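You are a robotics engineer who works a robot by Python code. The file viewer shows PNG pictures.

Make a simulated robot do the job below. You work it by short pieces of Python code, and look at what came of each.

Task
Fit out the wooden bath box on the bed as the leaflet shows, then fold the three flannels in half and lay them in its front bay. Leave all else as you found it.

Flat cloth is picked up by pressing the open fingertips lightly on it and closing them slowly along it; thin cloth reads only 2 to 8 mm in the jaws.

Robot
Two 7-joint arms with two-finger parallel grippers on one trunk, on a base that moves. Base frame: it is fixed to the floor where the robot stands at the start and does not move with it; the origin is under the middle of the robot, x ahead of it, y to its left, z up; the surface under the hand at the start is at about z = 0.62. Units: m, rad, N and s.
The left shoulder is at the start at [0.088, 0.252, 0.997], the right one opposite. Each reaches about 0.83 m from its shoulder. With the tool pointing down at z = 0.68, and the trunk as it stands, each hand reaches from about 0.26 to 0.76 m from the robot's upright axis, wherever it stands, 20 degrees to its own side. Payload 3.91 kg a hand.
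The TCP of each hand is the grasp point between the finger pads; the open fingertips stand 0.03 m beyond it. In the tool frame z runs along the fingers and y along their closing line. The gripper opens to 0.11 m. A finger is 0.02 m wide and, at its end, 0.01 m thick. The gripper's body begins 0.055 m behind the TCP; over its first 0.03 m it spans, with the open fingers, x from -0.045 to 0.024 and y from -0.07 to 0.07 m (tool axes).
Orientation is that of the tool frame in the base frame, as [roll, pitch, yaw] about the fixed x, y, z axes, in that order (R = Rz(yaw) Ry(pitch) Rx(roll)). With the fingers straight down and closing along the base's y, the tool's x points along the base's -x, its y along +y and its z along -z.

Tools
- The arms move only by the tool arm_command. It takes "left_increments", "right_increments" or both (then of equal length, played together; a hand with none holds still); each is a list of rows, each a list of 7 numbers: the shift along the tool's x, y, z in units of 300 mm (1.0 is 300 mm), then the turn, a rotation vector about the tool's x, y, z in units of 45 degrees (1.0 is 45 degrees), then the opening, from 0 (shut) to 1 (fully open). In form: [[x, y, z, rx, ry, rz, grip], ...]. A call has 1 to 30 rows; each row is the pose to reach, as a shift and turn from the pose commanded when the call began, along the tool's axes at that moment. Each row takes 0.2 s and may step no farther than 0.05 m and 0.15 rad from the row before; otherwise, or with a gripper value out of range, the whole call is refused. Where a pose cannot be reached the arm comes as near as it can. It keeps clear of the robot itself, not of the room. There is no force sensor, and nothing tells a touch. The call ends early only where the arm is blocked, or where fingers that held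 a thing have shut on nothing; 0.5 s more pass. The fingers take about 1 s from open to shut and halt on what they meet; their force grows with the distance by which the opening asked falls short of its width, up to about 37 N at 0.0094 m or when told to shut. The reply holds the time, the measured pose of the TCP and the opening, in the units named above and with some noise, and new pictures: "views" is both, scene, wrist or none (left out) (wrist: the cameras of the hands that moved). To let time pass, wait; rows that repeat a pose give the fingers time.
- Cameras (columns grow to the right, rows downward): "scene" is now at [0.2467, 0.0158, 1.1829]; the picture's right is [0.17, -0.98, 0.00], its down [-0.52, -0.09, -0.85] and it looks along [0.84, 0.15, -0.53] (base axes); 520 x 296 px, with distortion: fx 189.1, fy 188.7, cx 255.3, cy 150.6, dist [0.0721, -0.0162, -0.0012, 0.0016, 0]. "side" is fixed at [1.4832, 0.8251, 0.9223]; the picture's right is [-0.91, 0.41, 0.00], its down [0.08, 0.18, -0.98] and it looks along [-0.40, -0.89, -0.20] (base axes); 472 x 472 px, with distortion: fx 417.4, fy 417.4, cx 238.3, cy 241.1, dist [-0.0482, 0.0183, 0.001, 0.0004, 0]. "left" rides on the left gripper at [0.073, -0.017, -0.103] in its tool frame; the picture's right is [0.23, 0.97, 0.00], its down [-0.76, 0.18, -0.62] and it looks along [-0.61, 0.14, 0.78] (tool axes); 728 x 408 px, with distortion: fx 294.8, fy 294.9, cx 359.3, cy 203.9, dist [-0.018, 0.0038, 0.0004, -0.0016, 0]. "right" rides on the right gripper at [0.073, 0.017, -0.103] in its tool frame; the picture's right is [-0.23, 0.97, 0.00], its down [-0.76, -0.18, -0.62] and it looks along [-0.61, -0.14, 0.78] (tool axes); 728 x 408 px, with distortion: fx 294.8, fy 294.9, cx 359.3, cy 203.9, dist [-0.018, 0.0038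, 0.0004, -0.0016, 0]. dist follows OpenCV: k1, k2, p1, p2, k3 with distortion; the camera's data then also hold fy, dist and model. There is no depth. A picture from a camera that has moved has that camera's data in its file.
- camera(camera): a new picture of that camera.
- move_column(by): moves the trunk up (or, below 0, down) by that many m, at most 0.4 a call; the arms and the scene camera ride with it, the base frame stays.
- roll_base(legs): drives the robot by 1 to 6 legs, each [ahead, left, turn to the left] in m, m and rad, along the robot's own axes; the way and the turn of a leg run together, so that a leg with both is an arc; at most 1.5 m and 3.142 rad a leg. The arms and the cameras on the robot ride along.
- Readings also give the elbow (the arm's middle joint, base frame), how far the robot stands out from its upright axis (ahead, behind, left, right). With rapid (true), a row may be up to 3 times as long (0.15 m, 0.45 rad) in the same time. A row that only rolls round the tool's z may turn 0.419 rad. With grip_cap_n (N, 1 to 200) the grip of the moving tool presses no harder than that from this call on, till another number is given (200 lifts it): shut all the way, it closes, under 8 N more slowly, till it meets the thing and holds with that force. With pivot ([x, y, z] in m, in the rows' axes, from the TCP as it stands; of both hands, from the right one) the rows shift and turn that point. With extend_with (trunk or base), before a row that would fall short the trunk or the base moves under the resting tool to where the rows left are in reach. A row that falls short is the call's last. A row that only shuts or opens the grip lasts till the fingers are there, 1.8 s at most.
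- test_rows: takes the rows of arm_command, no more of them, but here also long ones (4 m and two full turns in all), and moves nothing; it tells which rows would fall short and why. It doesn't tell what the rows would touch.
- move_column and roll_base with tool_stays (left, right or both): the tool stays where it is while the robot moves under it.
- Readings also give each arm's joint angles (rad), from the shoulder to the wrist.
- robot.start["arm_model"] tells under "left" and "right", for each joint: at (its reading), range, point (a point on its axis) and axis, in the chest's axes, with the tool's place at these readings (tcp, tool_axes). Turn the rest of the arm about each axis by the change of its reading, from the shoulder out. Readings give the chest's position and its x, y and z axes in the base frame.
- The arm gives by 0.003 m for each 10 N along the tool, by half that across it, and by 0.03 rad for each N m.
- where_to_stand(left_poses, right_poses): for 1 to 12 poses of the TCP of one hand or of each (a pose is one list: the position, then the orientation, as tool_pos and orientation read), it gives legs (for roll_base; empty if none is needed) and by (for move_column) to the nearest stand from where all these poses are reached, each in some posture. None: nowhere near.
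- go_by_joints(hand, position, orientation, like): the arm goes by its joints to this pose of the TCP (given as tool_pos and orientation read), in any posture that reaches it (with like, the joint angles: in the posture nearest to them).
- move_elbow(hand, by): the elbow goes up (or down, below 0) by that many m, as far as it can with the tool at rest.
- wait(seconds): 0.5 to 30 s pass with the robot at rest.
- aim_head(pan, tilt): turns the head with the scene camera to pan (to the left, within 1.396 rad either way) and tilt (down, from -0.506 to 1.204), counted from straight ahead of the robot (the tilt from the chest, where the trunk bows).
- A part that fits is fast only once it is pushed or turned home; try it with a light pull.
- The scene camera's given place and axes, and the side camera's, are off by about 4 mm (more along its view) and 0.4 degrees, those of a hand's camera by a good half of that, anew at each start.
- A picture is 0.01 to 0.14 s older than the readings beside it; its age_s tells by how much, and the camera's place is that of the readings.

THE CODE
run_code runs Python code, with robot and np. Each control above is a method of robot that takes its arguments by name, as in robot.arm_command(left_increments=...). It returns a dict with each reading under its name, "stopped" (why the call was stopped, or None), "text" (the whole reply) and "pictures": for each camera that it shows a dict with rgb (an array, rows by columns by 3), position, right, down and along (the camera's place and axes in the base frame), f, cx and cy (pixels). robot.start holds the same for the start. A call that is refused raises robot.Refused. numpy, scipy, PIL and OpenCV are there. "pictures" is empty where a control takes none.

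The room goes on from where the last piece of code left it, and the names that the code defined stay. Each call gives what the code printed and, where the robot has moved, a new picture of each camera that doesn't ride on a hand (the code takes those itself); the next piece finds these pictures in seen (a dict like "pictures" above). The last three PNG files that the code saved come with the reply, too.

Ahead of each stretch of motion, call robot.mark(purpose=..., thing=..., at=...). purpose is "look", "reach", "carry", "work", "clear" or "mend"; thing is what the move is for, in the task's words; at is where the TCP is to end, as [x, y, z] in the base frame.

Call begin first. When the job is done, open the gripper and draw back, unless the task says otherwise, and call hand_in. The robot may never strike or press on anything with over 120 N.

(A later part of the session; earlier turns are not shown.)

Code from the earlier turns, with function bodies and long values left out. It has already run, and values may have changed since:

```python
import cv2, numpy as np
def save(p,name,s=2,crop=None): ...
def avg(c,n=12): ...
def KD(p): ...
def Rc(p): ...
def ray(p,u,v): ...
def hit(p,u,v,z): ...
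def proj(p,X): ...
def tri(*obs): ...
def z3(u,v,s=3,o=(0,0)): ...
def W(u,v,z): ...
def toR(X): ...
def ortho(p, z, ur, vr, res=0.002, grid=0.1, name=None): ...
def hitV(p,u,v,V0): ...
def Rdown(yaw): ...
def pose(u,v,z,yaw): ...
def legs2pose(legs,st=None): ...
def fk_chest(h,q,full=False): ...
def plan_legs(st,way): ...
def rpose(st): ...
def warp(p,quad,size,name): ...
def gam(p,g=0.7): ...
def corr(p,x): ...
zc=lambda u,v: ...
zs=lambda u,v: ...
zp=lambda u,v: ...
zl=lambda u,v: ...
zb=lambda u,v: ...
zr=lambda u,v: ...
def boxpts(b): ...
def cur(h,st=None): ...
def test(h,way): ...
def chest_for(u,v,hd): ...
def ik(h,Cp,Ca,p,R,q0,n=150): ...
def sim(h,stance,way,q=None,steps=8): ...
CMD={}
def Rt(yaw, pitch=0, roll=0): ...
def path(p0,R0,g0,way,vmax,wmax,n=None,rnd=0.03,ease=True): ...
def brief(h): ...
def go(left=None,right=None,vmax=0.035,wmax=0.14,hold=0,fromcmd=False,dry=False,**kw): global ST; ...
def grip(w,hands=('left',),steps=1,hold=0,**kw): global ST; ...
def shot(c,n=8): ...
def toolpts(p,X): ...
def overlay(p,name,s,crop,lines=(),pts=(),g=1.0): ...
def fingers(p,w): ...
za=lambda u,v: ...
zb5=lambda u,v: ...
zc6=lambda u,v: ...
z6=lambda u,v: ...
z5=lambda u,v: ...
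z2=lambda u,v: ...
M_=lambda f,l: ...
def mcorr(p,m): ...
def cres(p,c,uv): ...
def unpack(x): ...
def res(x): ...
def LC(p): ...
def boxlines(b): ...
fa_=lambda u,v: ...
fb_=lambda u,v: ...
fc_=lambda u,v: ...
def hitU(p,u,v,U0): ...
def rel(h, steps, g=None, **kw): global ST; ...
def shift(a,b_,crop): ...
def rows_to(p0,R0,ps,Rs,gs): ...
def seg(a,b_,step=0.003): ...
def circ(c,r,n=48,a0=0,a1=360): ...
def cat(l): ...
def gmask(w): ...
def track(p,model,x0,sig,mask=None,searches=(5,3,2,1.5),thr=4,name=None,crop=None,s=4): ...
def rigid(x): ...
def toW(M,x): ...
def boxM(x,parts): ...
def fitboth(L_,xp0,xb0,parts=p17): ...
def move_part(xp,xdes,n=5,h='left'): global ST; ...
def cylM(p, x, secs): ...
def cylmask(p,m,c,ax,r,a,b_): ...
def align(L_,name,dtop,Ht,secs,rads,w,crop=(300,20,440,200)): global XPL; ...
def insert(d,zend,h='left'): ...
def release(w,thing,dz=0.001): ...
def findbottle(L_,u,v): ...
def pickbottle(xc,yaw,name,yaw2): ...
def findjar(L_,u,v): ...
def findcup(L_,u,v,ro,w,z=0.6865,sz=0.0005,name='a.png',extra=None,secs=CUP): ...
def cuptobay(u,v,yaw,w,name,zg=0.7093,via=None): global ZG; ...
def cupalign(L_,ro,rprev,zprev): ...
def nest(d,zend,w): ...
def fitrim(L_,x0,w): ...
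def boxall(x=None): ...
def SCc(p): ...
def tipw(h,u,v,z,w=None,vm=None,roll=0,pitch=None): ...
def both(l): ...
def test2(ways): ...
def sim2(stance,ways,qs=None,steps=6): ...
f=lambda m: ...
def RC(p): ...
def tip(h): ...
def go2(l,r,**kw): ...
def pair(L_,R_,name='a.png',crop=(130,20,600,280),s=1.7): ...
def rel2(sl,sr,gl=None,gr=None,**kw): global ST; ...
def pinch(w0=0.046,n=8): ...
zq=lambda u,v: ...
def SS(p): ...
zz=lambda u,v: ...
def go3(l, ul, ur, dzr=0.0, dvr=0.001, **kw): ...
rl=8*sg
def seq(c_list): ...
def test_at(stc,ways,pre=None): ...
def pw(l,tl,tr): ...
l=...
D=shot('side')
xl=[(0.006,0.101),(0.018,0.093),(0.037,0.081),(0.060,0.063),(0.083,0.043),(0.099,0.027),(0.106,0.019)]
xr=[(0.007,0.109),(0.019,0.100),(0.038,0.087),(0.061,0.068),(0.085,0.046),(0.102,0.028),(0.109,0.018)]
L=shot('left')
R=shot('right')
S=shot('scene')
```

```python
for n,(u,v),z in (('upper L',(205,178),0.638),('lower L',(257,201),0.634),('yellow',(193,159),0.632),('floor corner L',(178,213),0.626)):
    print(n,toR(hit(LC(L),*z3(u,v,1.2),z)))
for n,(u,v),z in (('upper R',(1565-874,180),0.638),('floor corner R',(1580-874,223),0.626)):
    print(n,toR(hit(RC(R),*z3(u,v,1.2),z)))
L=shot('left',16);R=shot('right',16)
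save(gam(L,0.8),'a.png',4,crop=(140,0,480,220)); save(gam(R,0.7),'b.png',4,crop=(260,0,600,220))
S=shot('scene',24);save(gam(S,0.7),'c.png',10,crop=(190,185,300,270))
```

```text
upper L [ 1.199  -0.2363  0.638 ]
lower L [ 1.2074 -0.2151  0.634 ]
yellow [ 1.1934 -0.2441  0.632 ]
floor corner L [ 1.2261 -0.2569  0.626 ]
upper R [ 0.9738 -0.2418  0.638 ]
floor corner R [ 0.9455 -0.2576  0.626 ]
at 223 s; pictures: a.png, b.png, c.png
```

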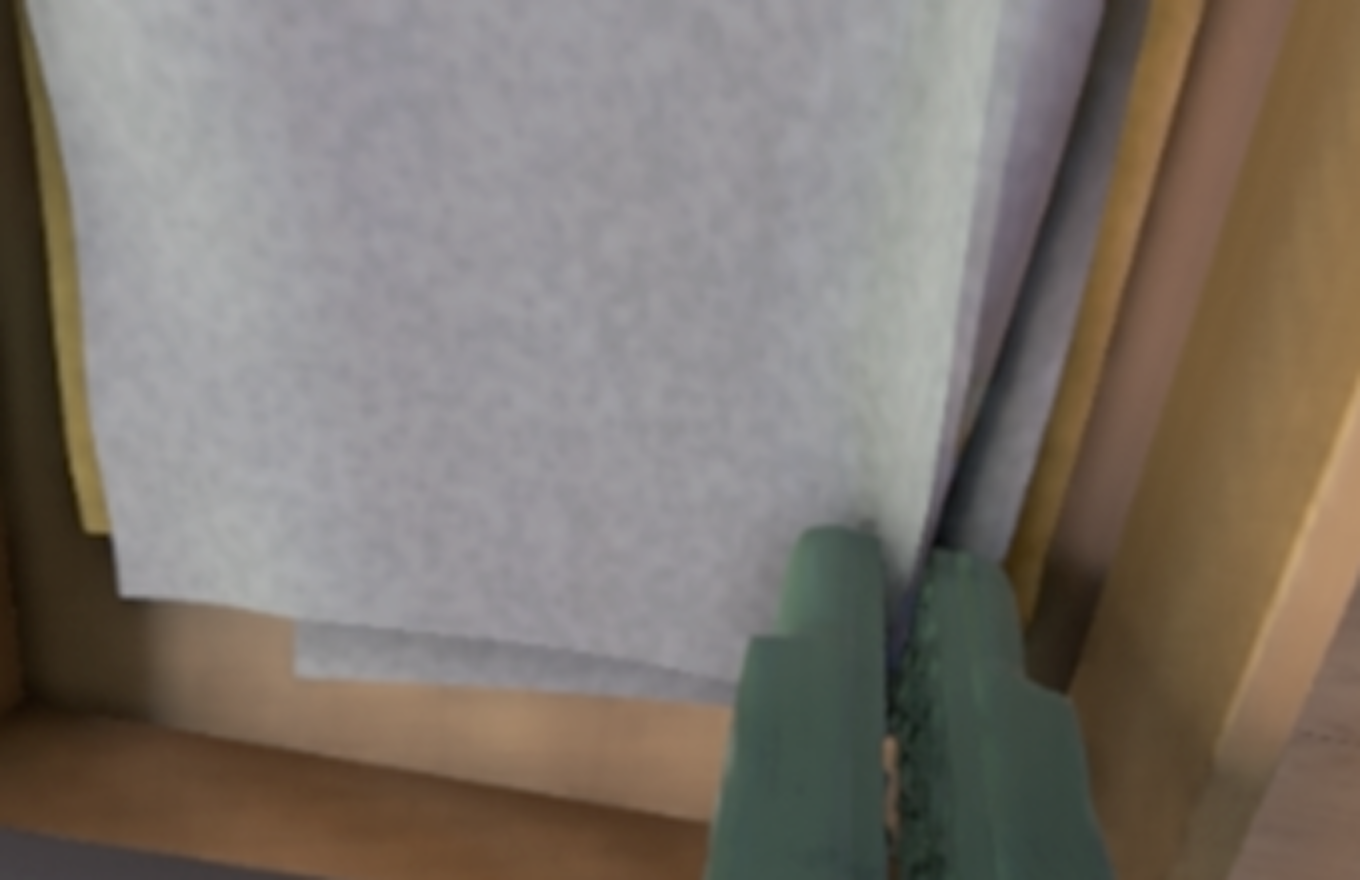

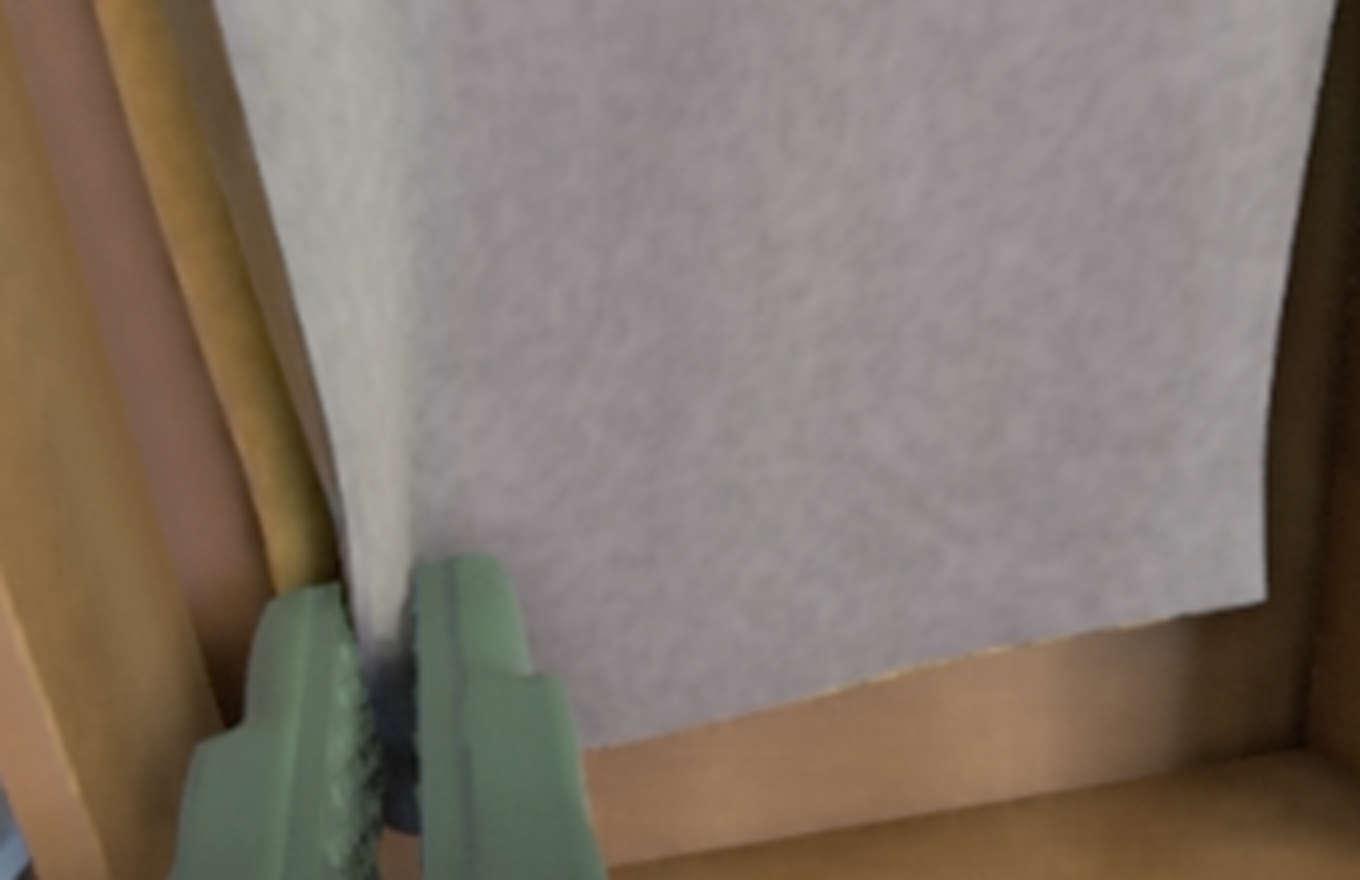

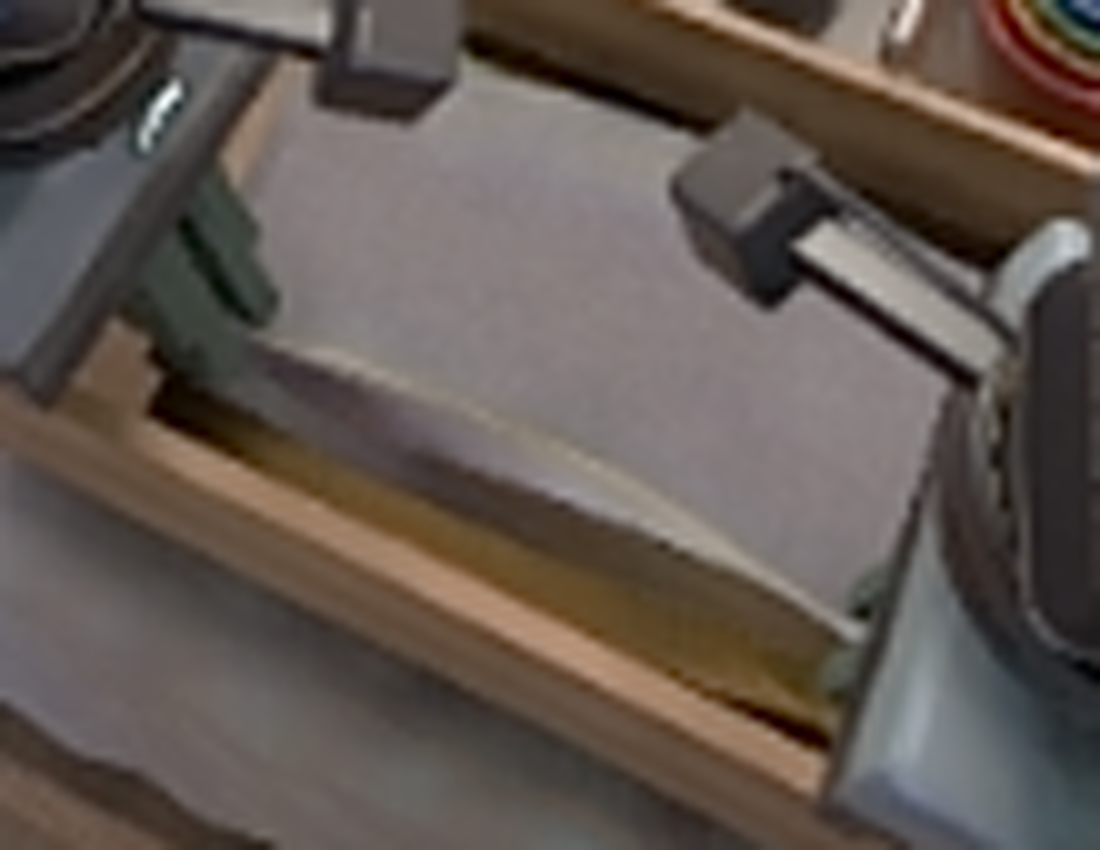

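```python
go(left=[tipw('left',1.175,-0.131,0.654,None,0.006,rl*0.5),tipw('left',1.175,-0.1245,0.655,None,0.006,rl)],
   right=[tipw('right',0.993,-0.131,0.651,None,0.006,rl*0.5),tipw('right',0.993,-0.1275,0.652,None,0.006,rl)],wmax=0.05,fromcmd=True)
L=shot('left');R=shot('right');pair(L,R,'a.png',crop=(0,0,728,408),s=1.2)
robot.mark(purpose='clear',thing='grey flannel',at=list(W(1.18,-0.15,0.79)))
ll=[(-0.1245,0.658,0.013,0.003,rl),(-0.126,0.672,0.018,0.008,rl),(-0.131,0.70,0.026,0.02,rl*0.7),(-0.15,0.765,0.04,0.03,0)]
lr=[(-0.1265,0.655,0.016,0.003,rl),(-0.127,0.670,0.021,0.008,rl),(-0.132,0.698,0.027,0.02,rl*0.7),(-0.15,0.765,0.04,0.03,0)]
go(left=[tipw('left',1.175,*a) for a in ll],right=[tipw('right',0.993,*a) for a in lr],fromcmd=True)
L=shot('left');R=shot('right');pair(L,R,'c.png',crop=(0,0,728,408),s=1.2)
S=shot('scene',16);save(S,'b.png',5,crop=(150,130,360,290))
```

```text
left t 224.2 pos [ 1.1801 -0.1283  0.6842] yaw 1.2 zax [-0.1752  0.1356 -0.9751] grip 0.0046 q [1.599, 0.97, -1.302, 2.22, -1.778, 1.478, -0.438] elbow [1.48 0.   0.88] chest 1.0041 stopped None
right t 224.2 pos [ 0.9875 -0.1324  0.6807] yaw 178.1 zax [ 0.2273  0.1367 -0.9642] grip 0.0074 q [1.976, 0.353, -1.752, 2.016, -1.78, 1.182, 0.195] elbow [ 0.64 -0.19  0.92] chest 1.0041 stopped None
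left t 226.4 pos [ 1.1802 -0.1502  0.7945] yaw -0.1 zax [-0.1721 -0.0032 -0.9851] grip 0.0406 q [1.791, 0.981, -1.141, 2.32, -1.625, 1.62, -0.356] elbow [ 1.48 -0.01  0.92] chest 1.004 stopped None
right t 226.4 pos [ 0.9872 -0.1507  0.7939] yaw 179.8 zax [ 0.2251  0.0049 -0.9743] grip 0.0404 q [2.192, 0.361, -1.604, 2.119, -1.651, 1.323, 0.267] elbow [ 0.64 -0.2   0.99] chest 1.004 stopped None
at 226 s; pictures: scene, side, a.png, c.png, b.png
```

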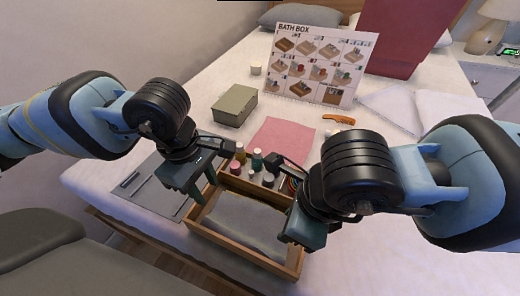

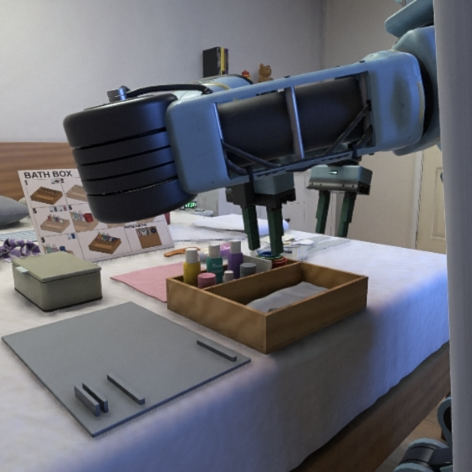

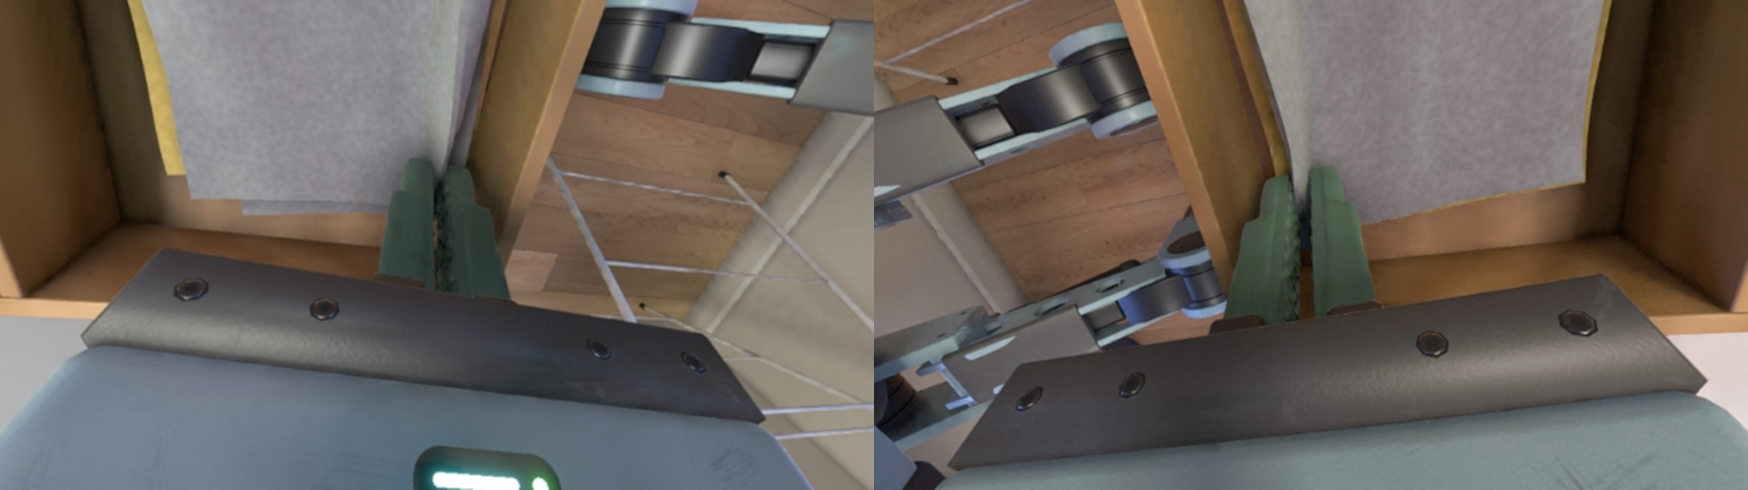

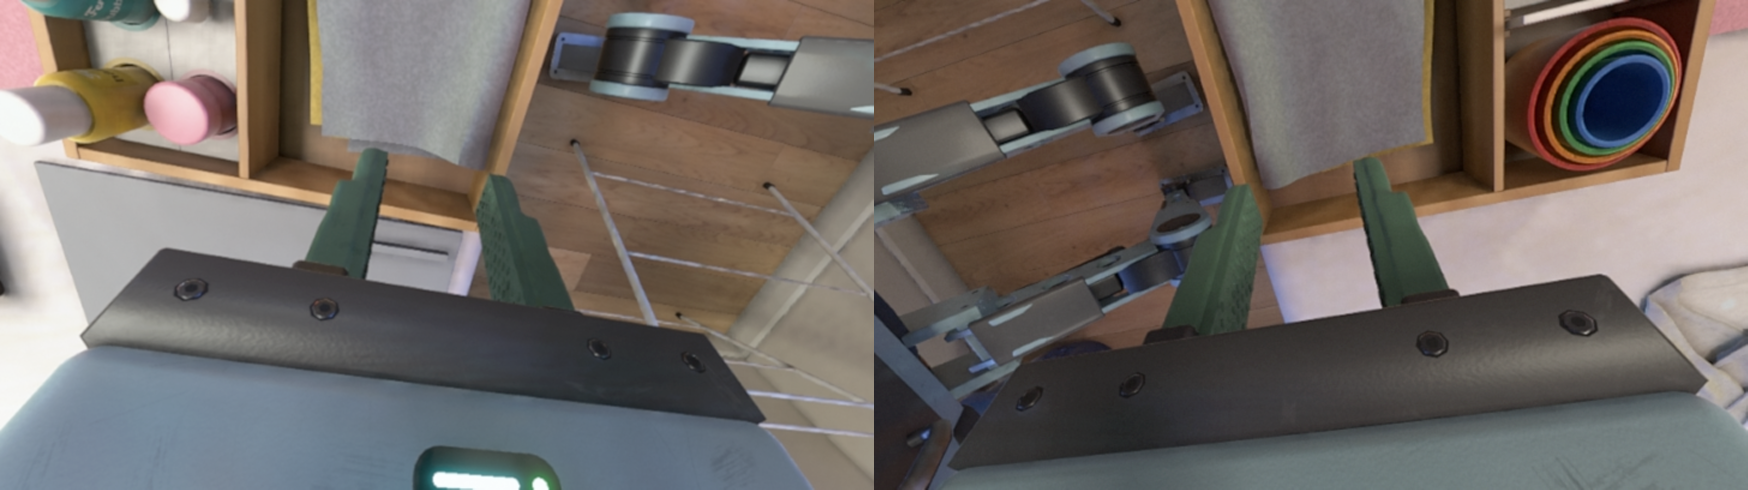

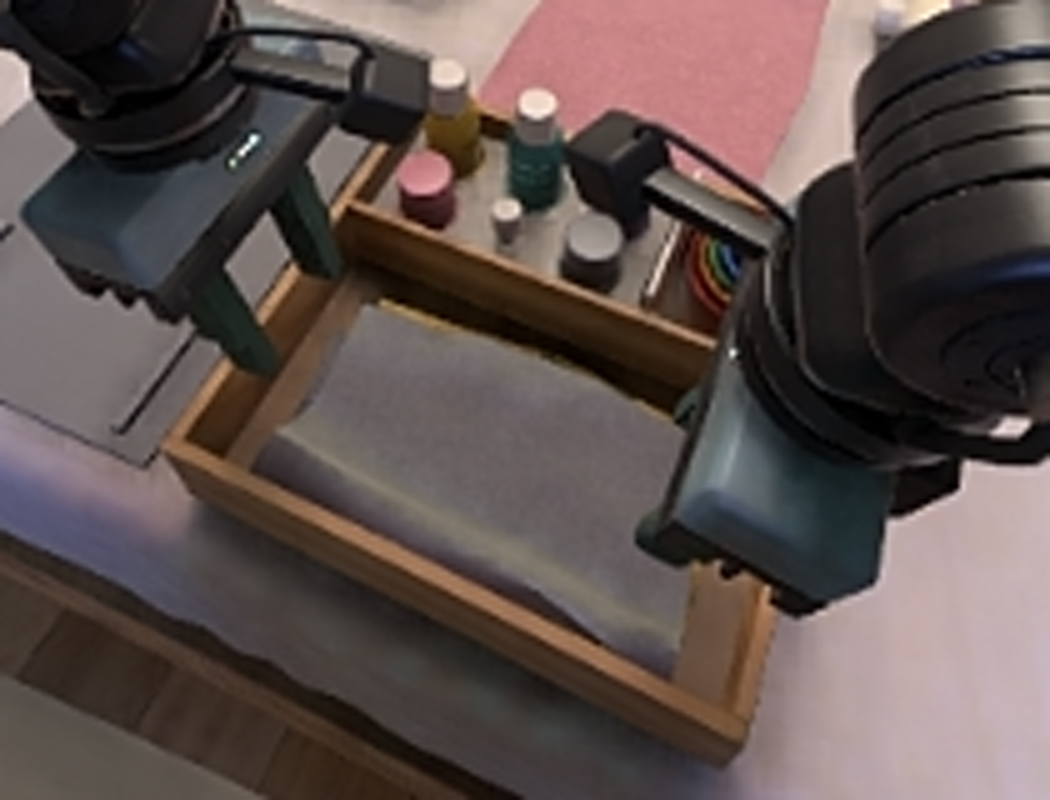

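```python
for n,(u,v),z in (('upper L',(323,136),0.638),('lower L',(348,150),0.634),('yellow',(312,123),0.632),('floor corner L',(280,154),0.626)):
    print(n,toR(hit(LC(L),*z3(u,v,1.2),z)))
for n,(u,v),z in (('upper R',(1424-874,143),0.638),('floor corner R',(1464-874,169),0.626)):
    print(n,toR(hit(RC(R),*z3(u,v,1.2),z)))
X,e=tri((LC(L),*z3(460,164,1.2)),(SCc(S),*z3(277,430,5,(150,130))));print('fold top L',toR(X),e)
X,e=tri((LC(L),*z3(323,136,1.2)),(SCc(S),*z3(362,305,5,(150,130))));print('corner L',toR(X),e)
D=shot('side',16);save(gam(D,0.7),'a.png',6,crop=(200,240,380,350))
ortho(SCc(S),0.6225,(0.7,1.4),(-0.75,-0.25),res=0.0007,grid=0.05,name='b.png')
save(gam(L,0.8),'c.png',4,crop=(190,0,460,190))
```

```text
upper L [ 1.1977 -0.2229  0.638 ]
lower L [ 1.2053 -0.2044  0.634 ]
yellow [ 1.1915 -0.2329  0.632 ]
floor corner L [ 1.2219 -0.2571  0.626 ]
upper R [ 0.9751 -0.2274  0.638 ]
floor corner R [ 0.9459 -0.2583  0.626 ]
fold top L [ 1.1856 -0.1262  0.6834] [0.0005, 0.0005]
corner L [ 1.196  -0.2197  0.6498] [0.0015, 0.0015]
at 226 s; pictures: a.png, b.png, c.png
```

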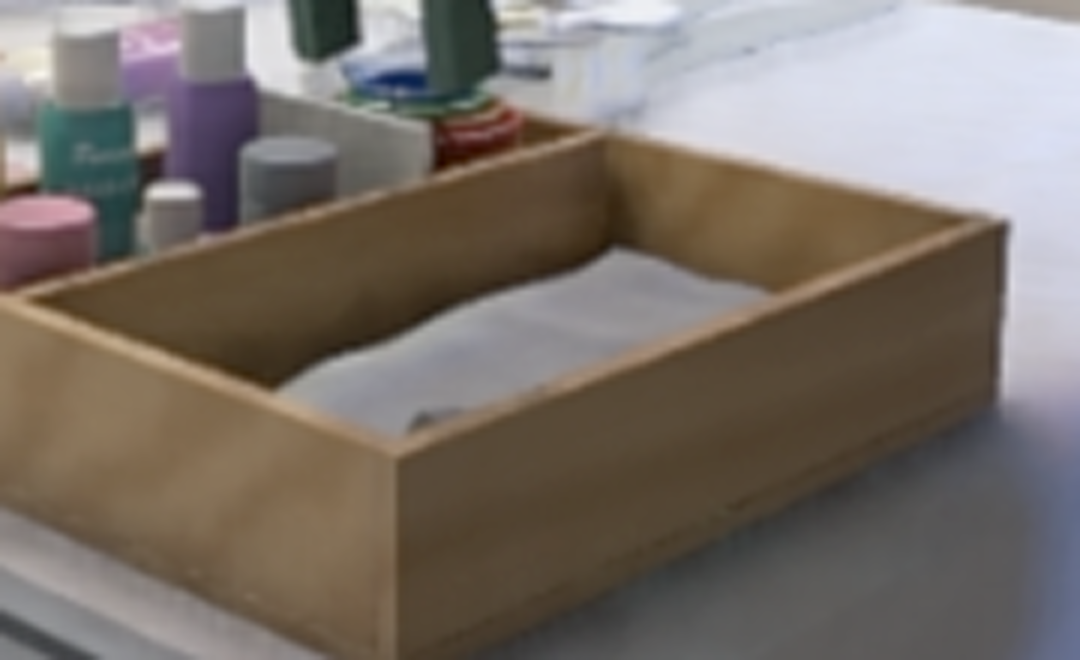

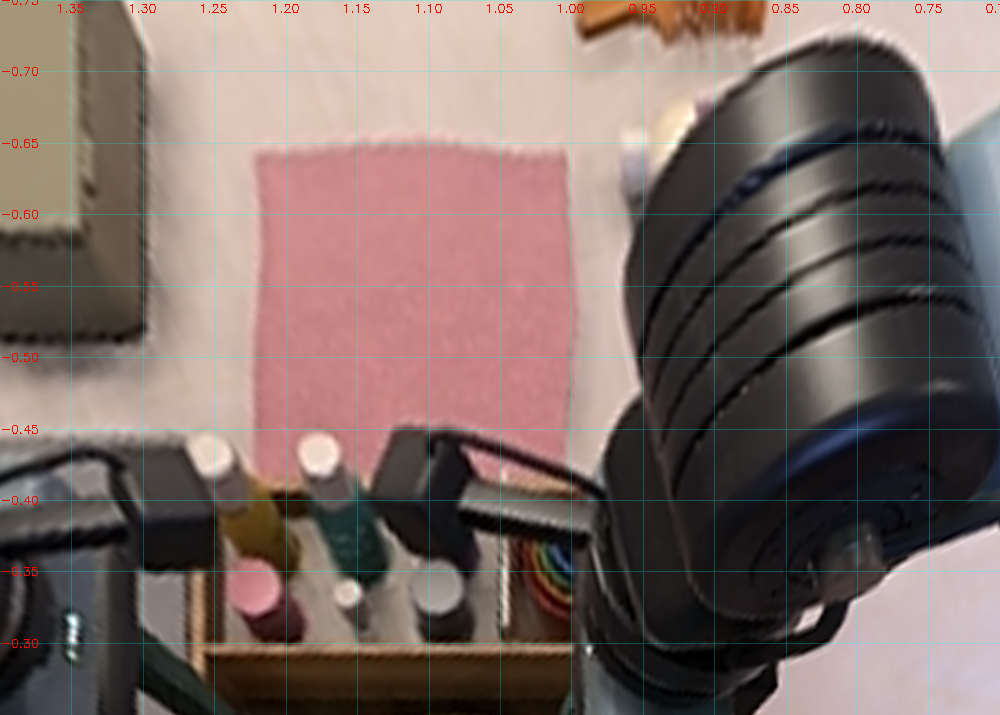

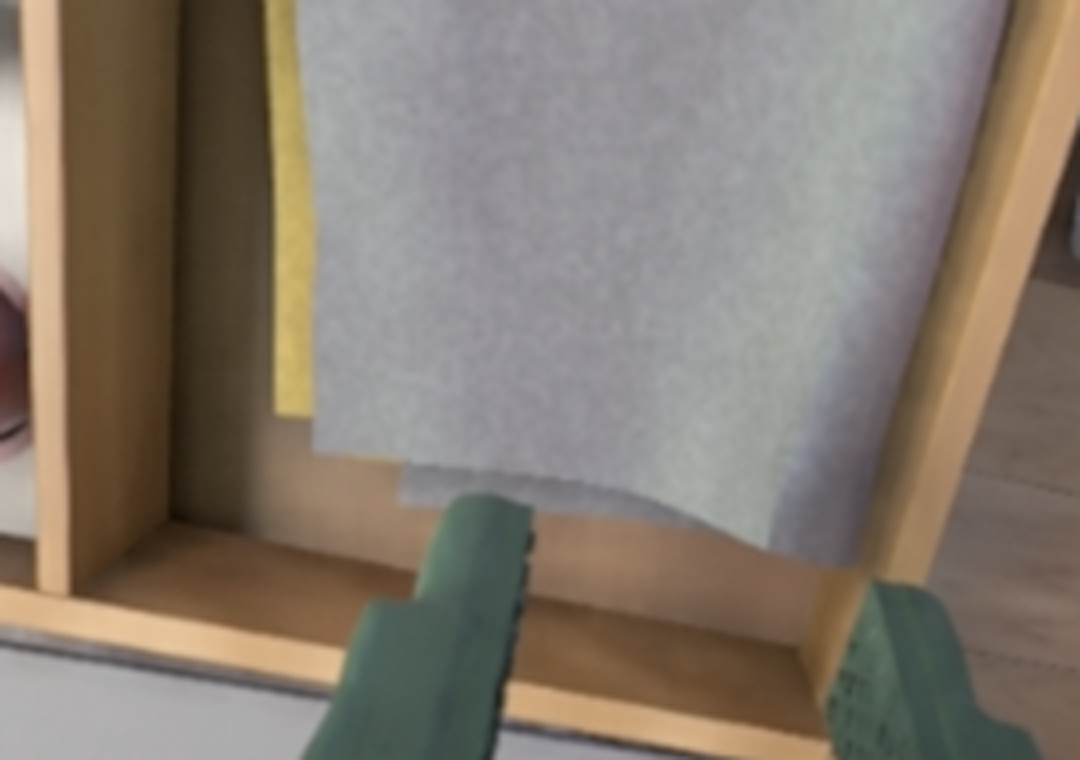

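```python
p=LC(L);p0,R0=L['tool']
for q in ((137,560),(275,413),(1172,558),(1275,700)):
    d=R0.T@ray(p,*z2(*q));o=R0.T@(p['position']-p0)
    print(q,[np.round(o+d*(zz-o[2])/d[2],4) for zz in (-0.055,-0.065)], np.round(o+d*(0.024-o[0])/d[0],4))
for v in (-0.438,-0.445,-0.452):
    for tr in (13,16,18):
        print(v,tr,end=' ');test2(pw([(1.1,0.091,-0.25,0.79),(1.113,0.091,-0.39,0.785),(1.113,0.091,v,0.75),(1.113,0.091,v,0.68),(1.113,0.091,v,0.617),(1.113,0.091,v,0.7),(1.113,0.091,v,0.8),(1.113,0.091,-0.43,0.87)],10,tr))
```

```text
(137, 560) [array([-0.0089, -0.0776, -0.055 ]), array([ 0.0077, -0.065 , -0.065 ])] [ 0.024  -0.0527 -0.0748]
(275, 413) [array([ 0.0223, -0.0538, -0.055 ]), array([ 0.0324, -0.0462, -0.065 ])] [ 0.024  -0.0526 -0.0567]
(1172, 558) [array([ 0.0224,  0.0558, -0.055 ]), array([ 0.0325,  0.0406, -0.065 ])] [ 0.024   0.0534 -0.0566]
(1275, 700) [array([-0.0085,  0.1027, -0.055 ]), array([ 0.008 ,  0.0777, -0.065 ])] [ 0.024   0.0535 -0.0747]
-0.438 13 every row is in reach
-0.438 16 every row is in reach
-0.438 18 every row is in reach
-0.445 13 right hand would fall short: row 5 (row 5: the arm is stretched; short by 0.021 m and 0.0 rad; another posture of the arm reaches the last pose; with extend_with the robot looks for a place from which the rows are in reach)
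-0.445 16 right hand would fall short: row 5 (row 5: the arm is stretched; short by 0.009 m and 0.0 rad; another posture of the arm reaches the last pose; with extend_with the robot looks for a place from which the rows are in reach)
-0.445 18 every row is in reach
-0.452 13 right hand would fall short: row 5, 6 (row 5: the arm is stretched; short by 0.053 m and 0.0 rad; another posture of the arm reaches the last pose; with extend_with the robot looks for a place from which the rows are in reach)
-0.452 16 right hand would fall short: row 5 (row 5: the arm is stretched; short by 0.038 m and 0.0 rad; another posture of the arm reaches the last pose; with extend_with the robot looks for a place from which the rows are in reach)
-0.452 18 right hand would fall short: row 5 (row 5: the arm is stretched; short by 0.021 m and 0.0 rad; another posture of the arm reaches the last pose; with extend_with the robot looks for a place from which the rows are in reach)
at 226 s; pictures: scene, side
```

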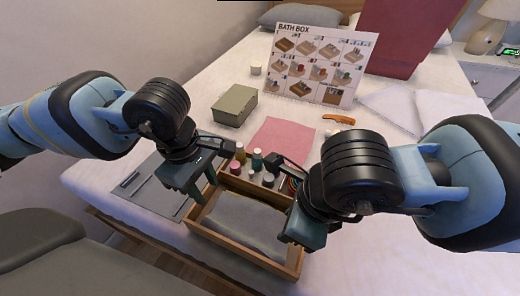

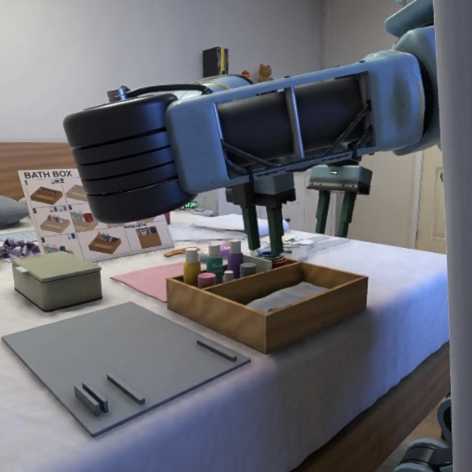

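```python
TR=16
robot.mark(purpose='reach',thing='pink flannel',at=list(W(1.207,-0.432,0.652)))
go2([(1.185,-0.24,0.787,0.046),(1.2,-0.385,0.787),(1.202,-0.428,0.745,None,0.025),(1.202,-0.432,0.668,None,0.022)],
    [(1.004,-0.24,0.787,0.046),(1.021,-0.385,0.787),(1.023,-0.428,0.745,None,0.025),(1.023,-0.432,0.668,None,0.022)],fromcmd=True)
print(tip('left'),tip('right'))
L=shot('left');R=shot('right');save(gam(L,0.85),'a.png',2);save(gam(R,0.85),'b.png',2)
```

```text
left t 229.7 pos [ 1.2075 -0.4314  0.6968] yaw -0.3 zax [-0.1741 -0.0008 -0.9847] grip 0.0466 q [1.89, 0.391, -1.241, 0.894, -1.763, 1.478, -1.194] elbow [ 1.33 -0.14  0.9 ] chest 1.0028 stopped None
right t 229.7 pos [ 1.0153 -0.4323  0.6967] yaw -179.9 zax [ 0.2735 -0.     -0.9619] grip 0.0464 q [2.004, -0.038, -1.545, 0.66, -1.513, 1.244, -0.845] elbow [ 0.77 -0.19  0.93] chest 1.0028 stopped None
[ 1.2023 -0.4315  0.6673] [ 1.0235 -0.4323  0.6678]
at 230 s; pictures: scene, side, a.png, b.png
```

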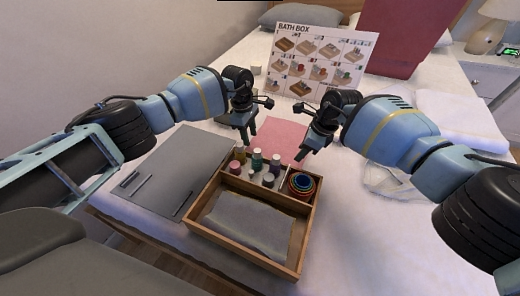

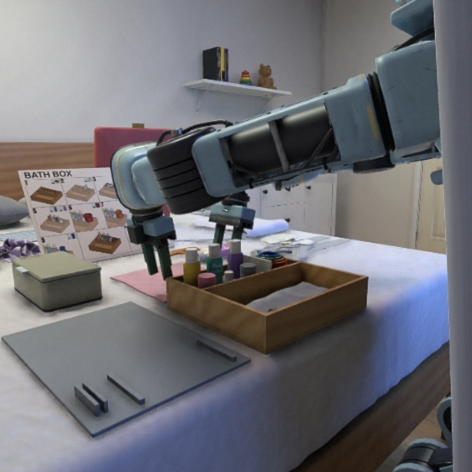

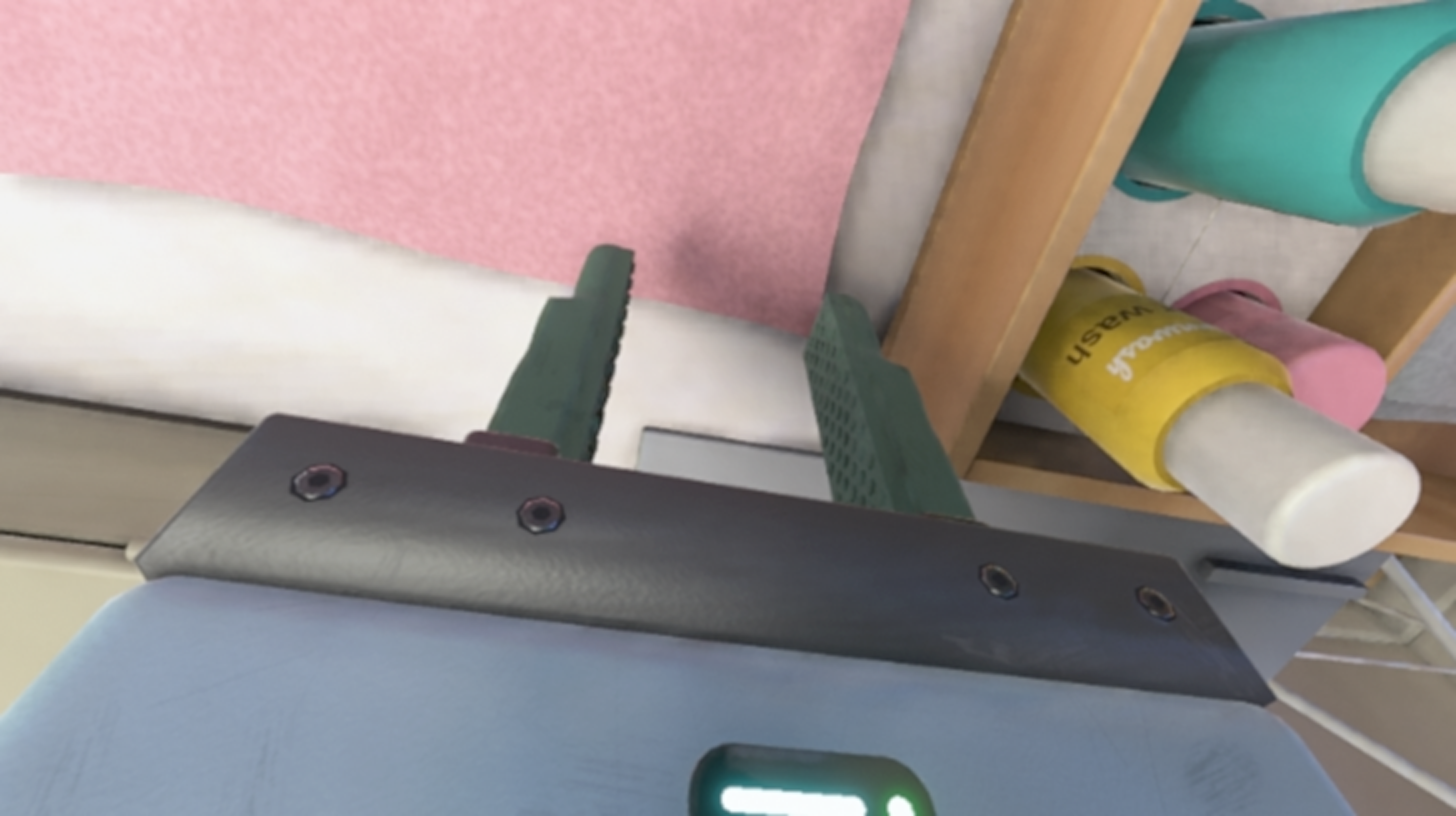

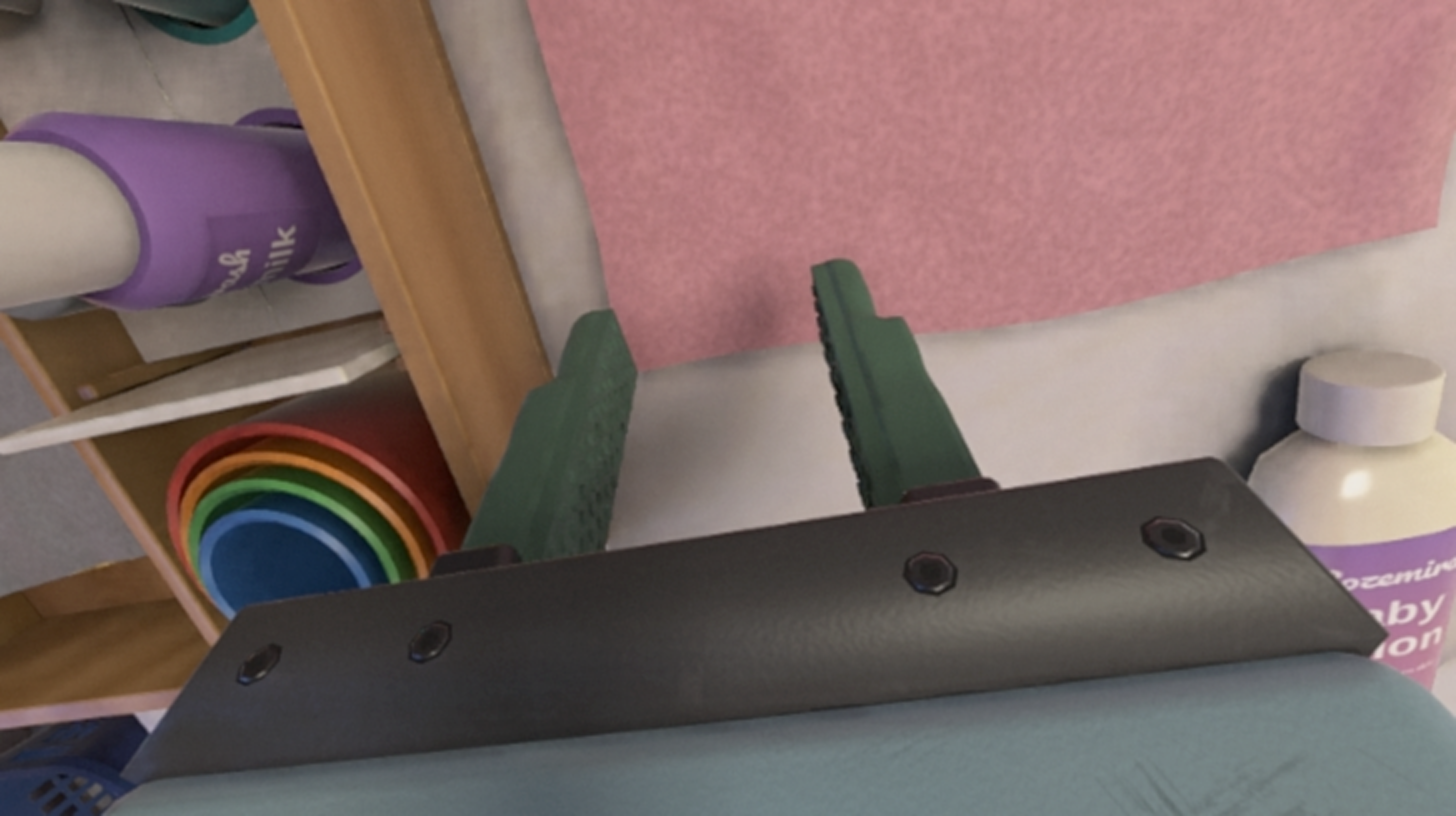

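```python
for q in ((826,280),(868,135),(910,5),(800,335),(640,297),(400,245)):print('L',q,toR(hit(LC(L),*z2(*q),0.6225)))
for q in ((609,305),(580,170),(530,5),(640,372),(810,343),(1000,326),(1437,227)):print('R',q,toR(hit(RC(R),*z2(*q),0.6225)))
print('lotion',toR(hit(RC(R),*z2(1370,350),0.65)),toR(hit(RC(R),*z2(1250,480),0.645)))
```

```text
L (826, 280) [ 1.2013 -0.3947  0.6225]
L (868, 135) [ 1.157  -0.3957  0.6225]
L (910, 5) [ 1.1239 -0.3953  0.6225]
L (800, 335) [ 1.2216 -0.3977  0.6225]
L (640, 297) [ 1.2197 -0.4532  0.6225]
L (400, 245) [ 1.2184 -0.5285  0.6225]
R (609, 305) [ 1.0256 -0.3936  0.6225]
R (580, 170) [ 1.0665 -0.397   0.6225]
R (530, 5) [ 1.1097 -0.3966  0.6225]
R (640, 372) [ 1.0014 -0.3973  0.6225]
R (810, 343) [ 0.9998 -0.4547  0.6225]
R (1000, 326) [ 0.9932 -0.5142  0.6225]
R (1437, 227) [ 0.9977 -0.6376  0.6225]
lotion [ 0.9764 -0.5998  0.65  ] [ 0.9372 -0.5776  0.645 ]
at 230 s; pictures: none, as the robot has not moved
```

```python
go2([(1.201,-0.433,0.636,None,0.02),(1.201,-0.433,0.6235,None,0.006)],[(1.021,-0.433,0.636,None,0.02),(1.021,-0.433,0.6215,None,0.006)],fromcmd=True)
for h in('left','right'):print(h,tip(h),'lag',toR(cur(h)[0]-CMD[h][0]))
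L=shot('left');R=shot('right');pair(L,R,'c.png')
```

```text
left t 231.5 pos [ 1.2064 -0.433   0.654 ] yaw -0.2 zax [-0.1741 -0.003  -0.9847] grip 0.0455 q [1.841, 0.344, -1.255, 0.792, -1.777, 1.403, -1.251] elbow [ 1.32 -0.14  0.88] chest 1.0028 stopped None
right t 231.5 pos [ 1.0138 -0.4334  0.6511] yaw -179.8 zax [ 0.2735  0.0005 -0.9619] grip 0.0453 q [1.93, -0.108, -1.548, 0.496, -1.517, 1.189, -0.953] elbow [ 0.79 -0.18  0.9 ] chest 1.0028 stopped None
left [ 1.2012 -0.433   0.6245] lag [0.0002 0.     0.001 ]
right [ 1.022  -0.4334  0.6222] lag [ 0.0011 -0.0004  0.0008]
at 232 s; pictures: scene, side, c.png
```

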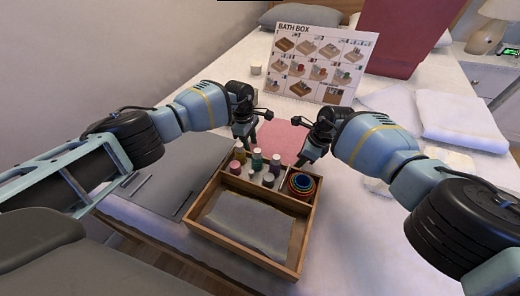

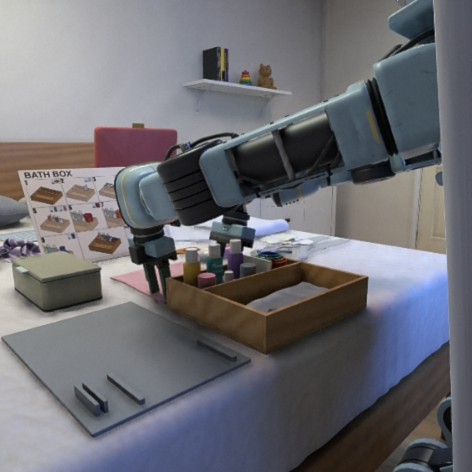

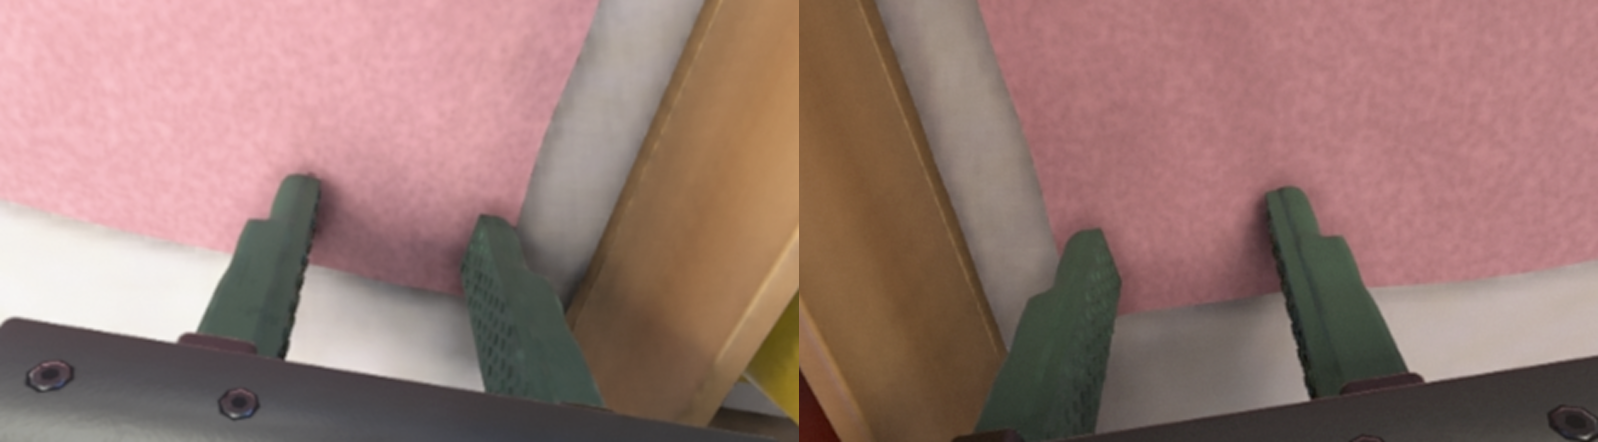

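```python
robot.mark(purpose='work',thing='pink flannel',at=list(W(1.206,-0.433,0.653)))
gs=[0.046]+list(np.linspace(0.046,0,9)[1:])
rel2([(0,0,-0.0008)]*9,[(0,0,-0.001)]*9,gs,gs,grip_cap_n=25)
L=shot('left');R=shot('right');pair(L,R,'c.png',crop=(60,0,668,280),s=1.4)
```

```text
left tip [ 1.2007 -0.4324  0.6241] lag [-0.0003  0.0007  0.0014] w 0.0041
right tip [ 1.0221 -0.4334  0.6218] lag [ 0.0012 -0.0004  0.0014] w 0.0057
t 244.7 None
at 245 s; pictures: scene, side, c.png
```

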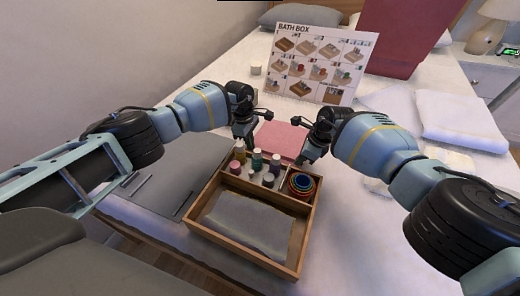

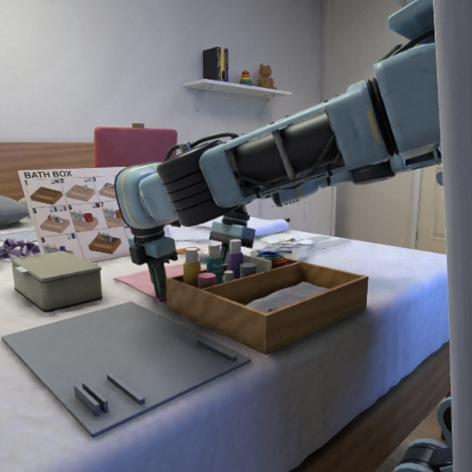

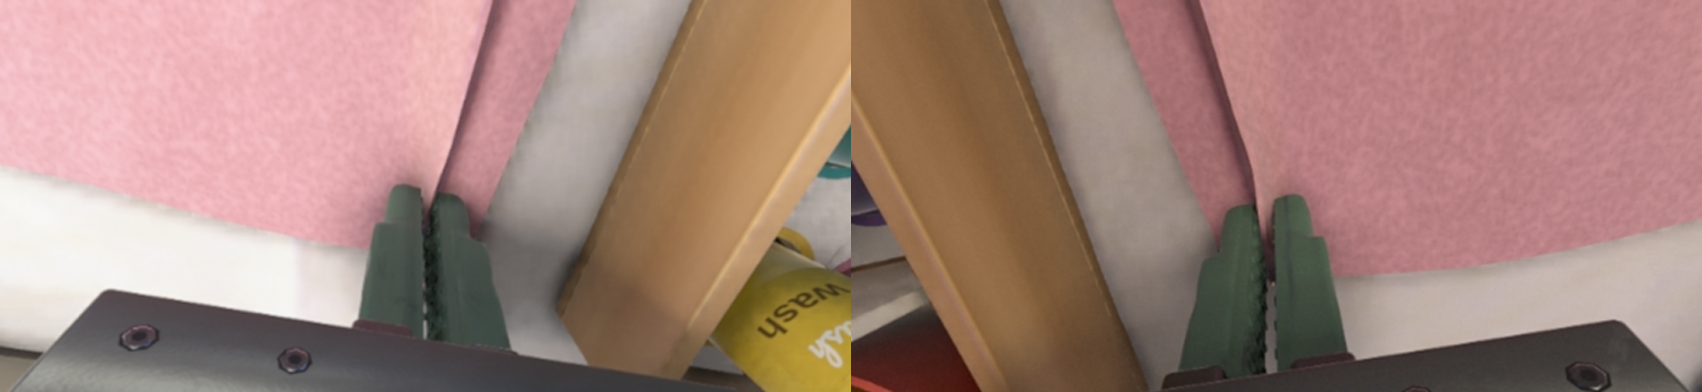

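```python
for tl in (10,16,20):
    pk=[(1.111,0.09,-0.433,0.75),(1.111,0.09,-0.425,0.85),(1.03,0.09,-0.415,0.895),(0.93,0.09,-0.385,0.91),(0.85,0.09,-0.35,0.91),(0.803,0.09,-0.335,0.88),(0.803,0.09,-0.34,0.82),(0.803,0.09,-0.32,0.78),(0.803,0.09,-0.25,0.71),(0.803,0.09,-0.14,0.64)]
    wy=pw(pk,tl,16);wy['left'][:2]=pw(pk,10,16)['left'][:2]
    print(tl,end=' ');test2(wy)
```

```text
10 every row is in reach
16 every row is in reach
20 every row is in reach
at 245 s; pictures: scene, side
```

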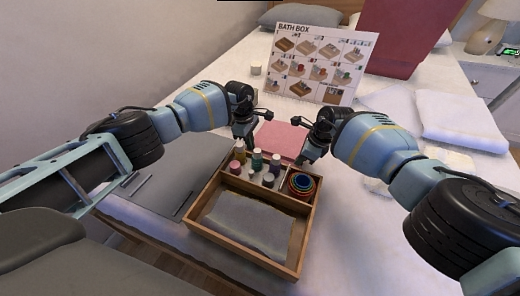

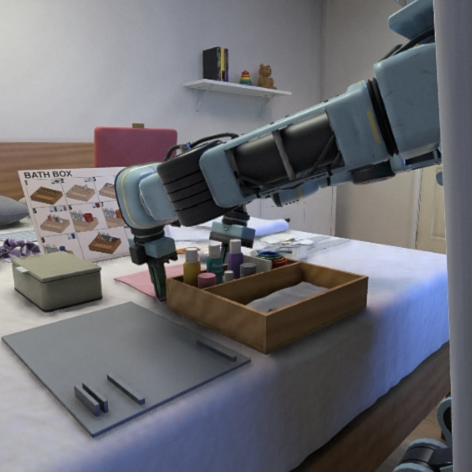

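```python
robot.mark(purpose='carry',thing='pink flannel',at=list(W(0.898,-0.14,0.655)))
go3([(0,-0.433,0.645,None,0.01),(0,-0.435,0.76,None,0.022),(0,-0.432,0.83,None,0.016),(-0.01,-0.428,0.87,None,0.016)],1.201,1.021,dzr=-0.002,dvr=0,fromcmd=True)
print(tip('left'),tip('right'))
L=shot('left');R=shot('right');pair(L,R,'c.png',crop=(60,0,668,280),s=1.4)
D=shot('side');save(D,'a.png',4,crop=(80,130,320,330));S=shot('scene');save(S,'b.png',5,crop=(180,50,390,220))
```

```text
left t 248.3 pos [ 1.1964 -0.4273  0.9   ] yaw 0.1 zax [-0.179   0.0011 -0.9838] grip 0.0041 q [2.194, 0.387, -1.173, 0.946, -1.649, 1.801, -1.075] elbow [ 1.33 -0.15  1.  ] chest 1.0028 stopped None
right t 248.3 pos [ 1.004  -0.4288  0.8973] yaw 179.9 zax [ 0.2744 -0.0009 -0.9616] grip 0.0052 q [2.302, 0.035, -1.431, 0.796, -1.414, 1.534, -0.723] elbow [ 0.75 -0.2   1.03] chest 1.0028 stopped None
[ 1.191  -0.4273  0.8705] [ 1.0123 -0.4289  0.8685]
at 250 s; pictures: scene, side, c.png, a.png, b.png
```

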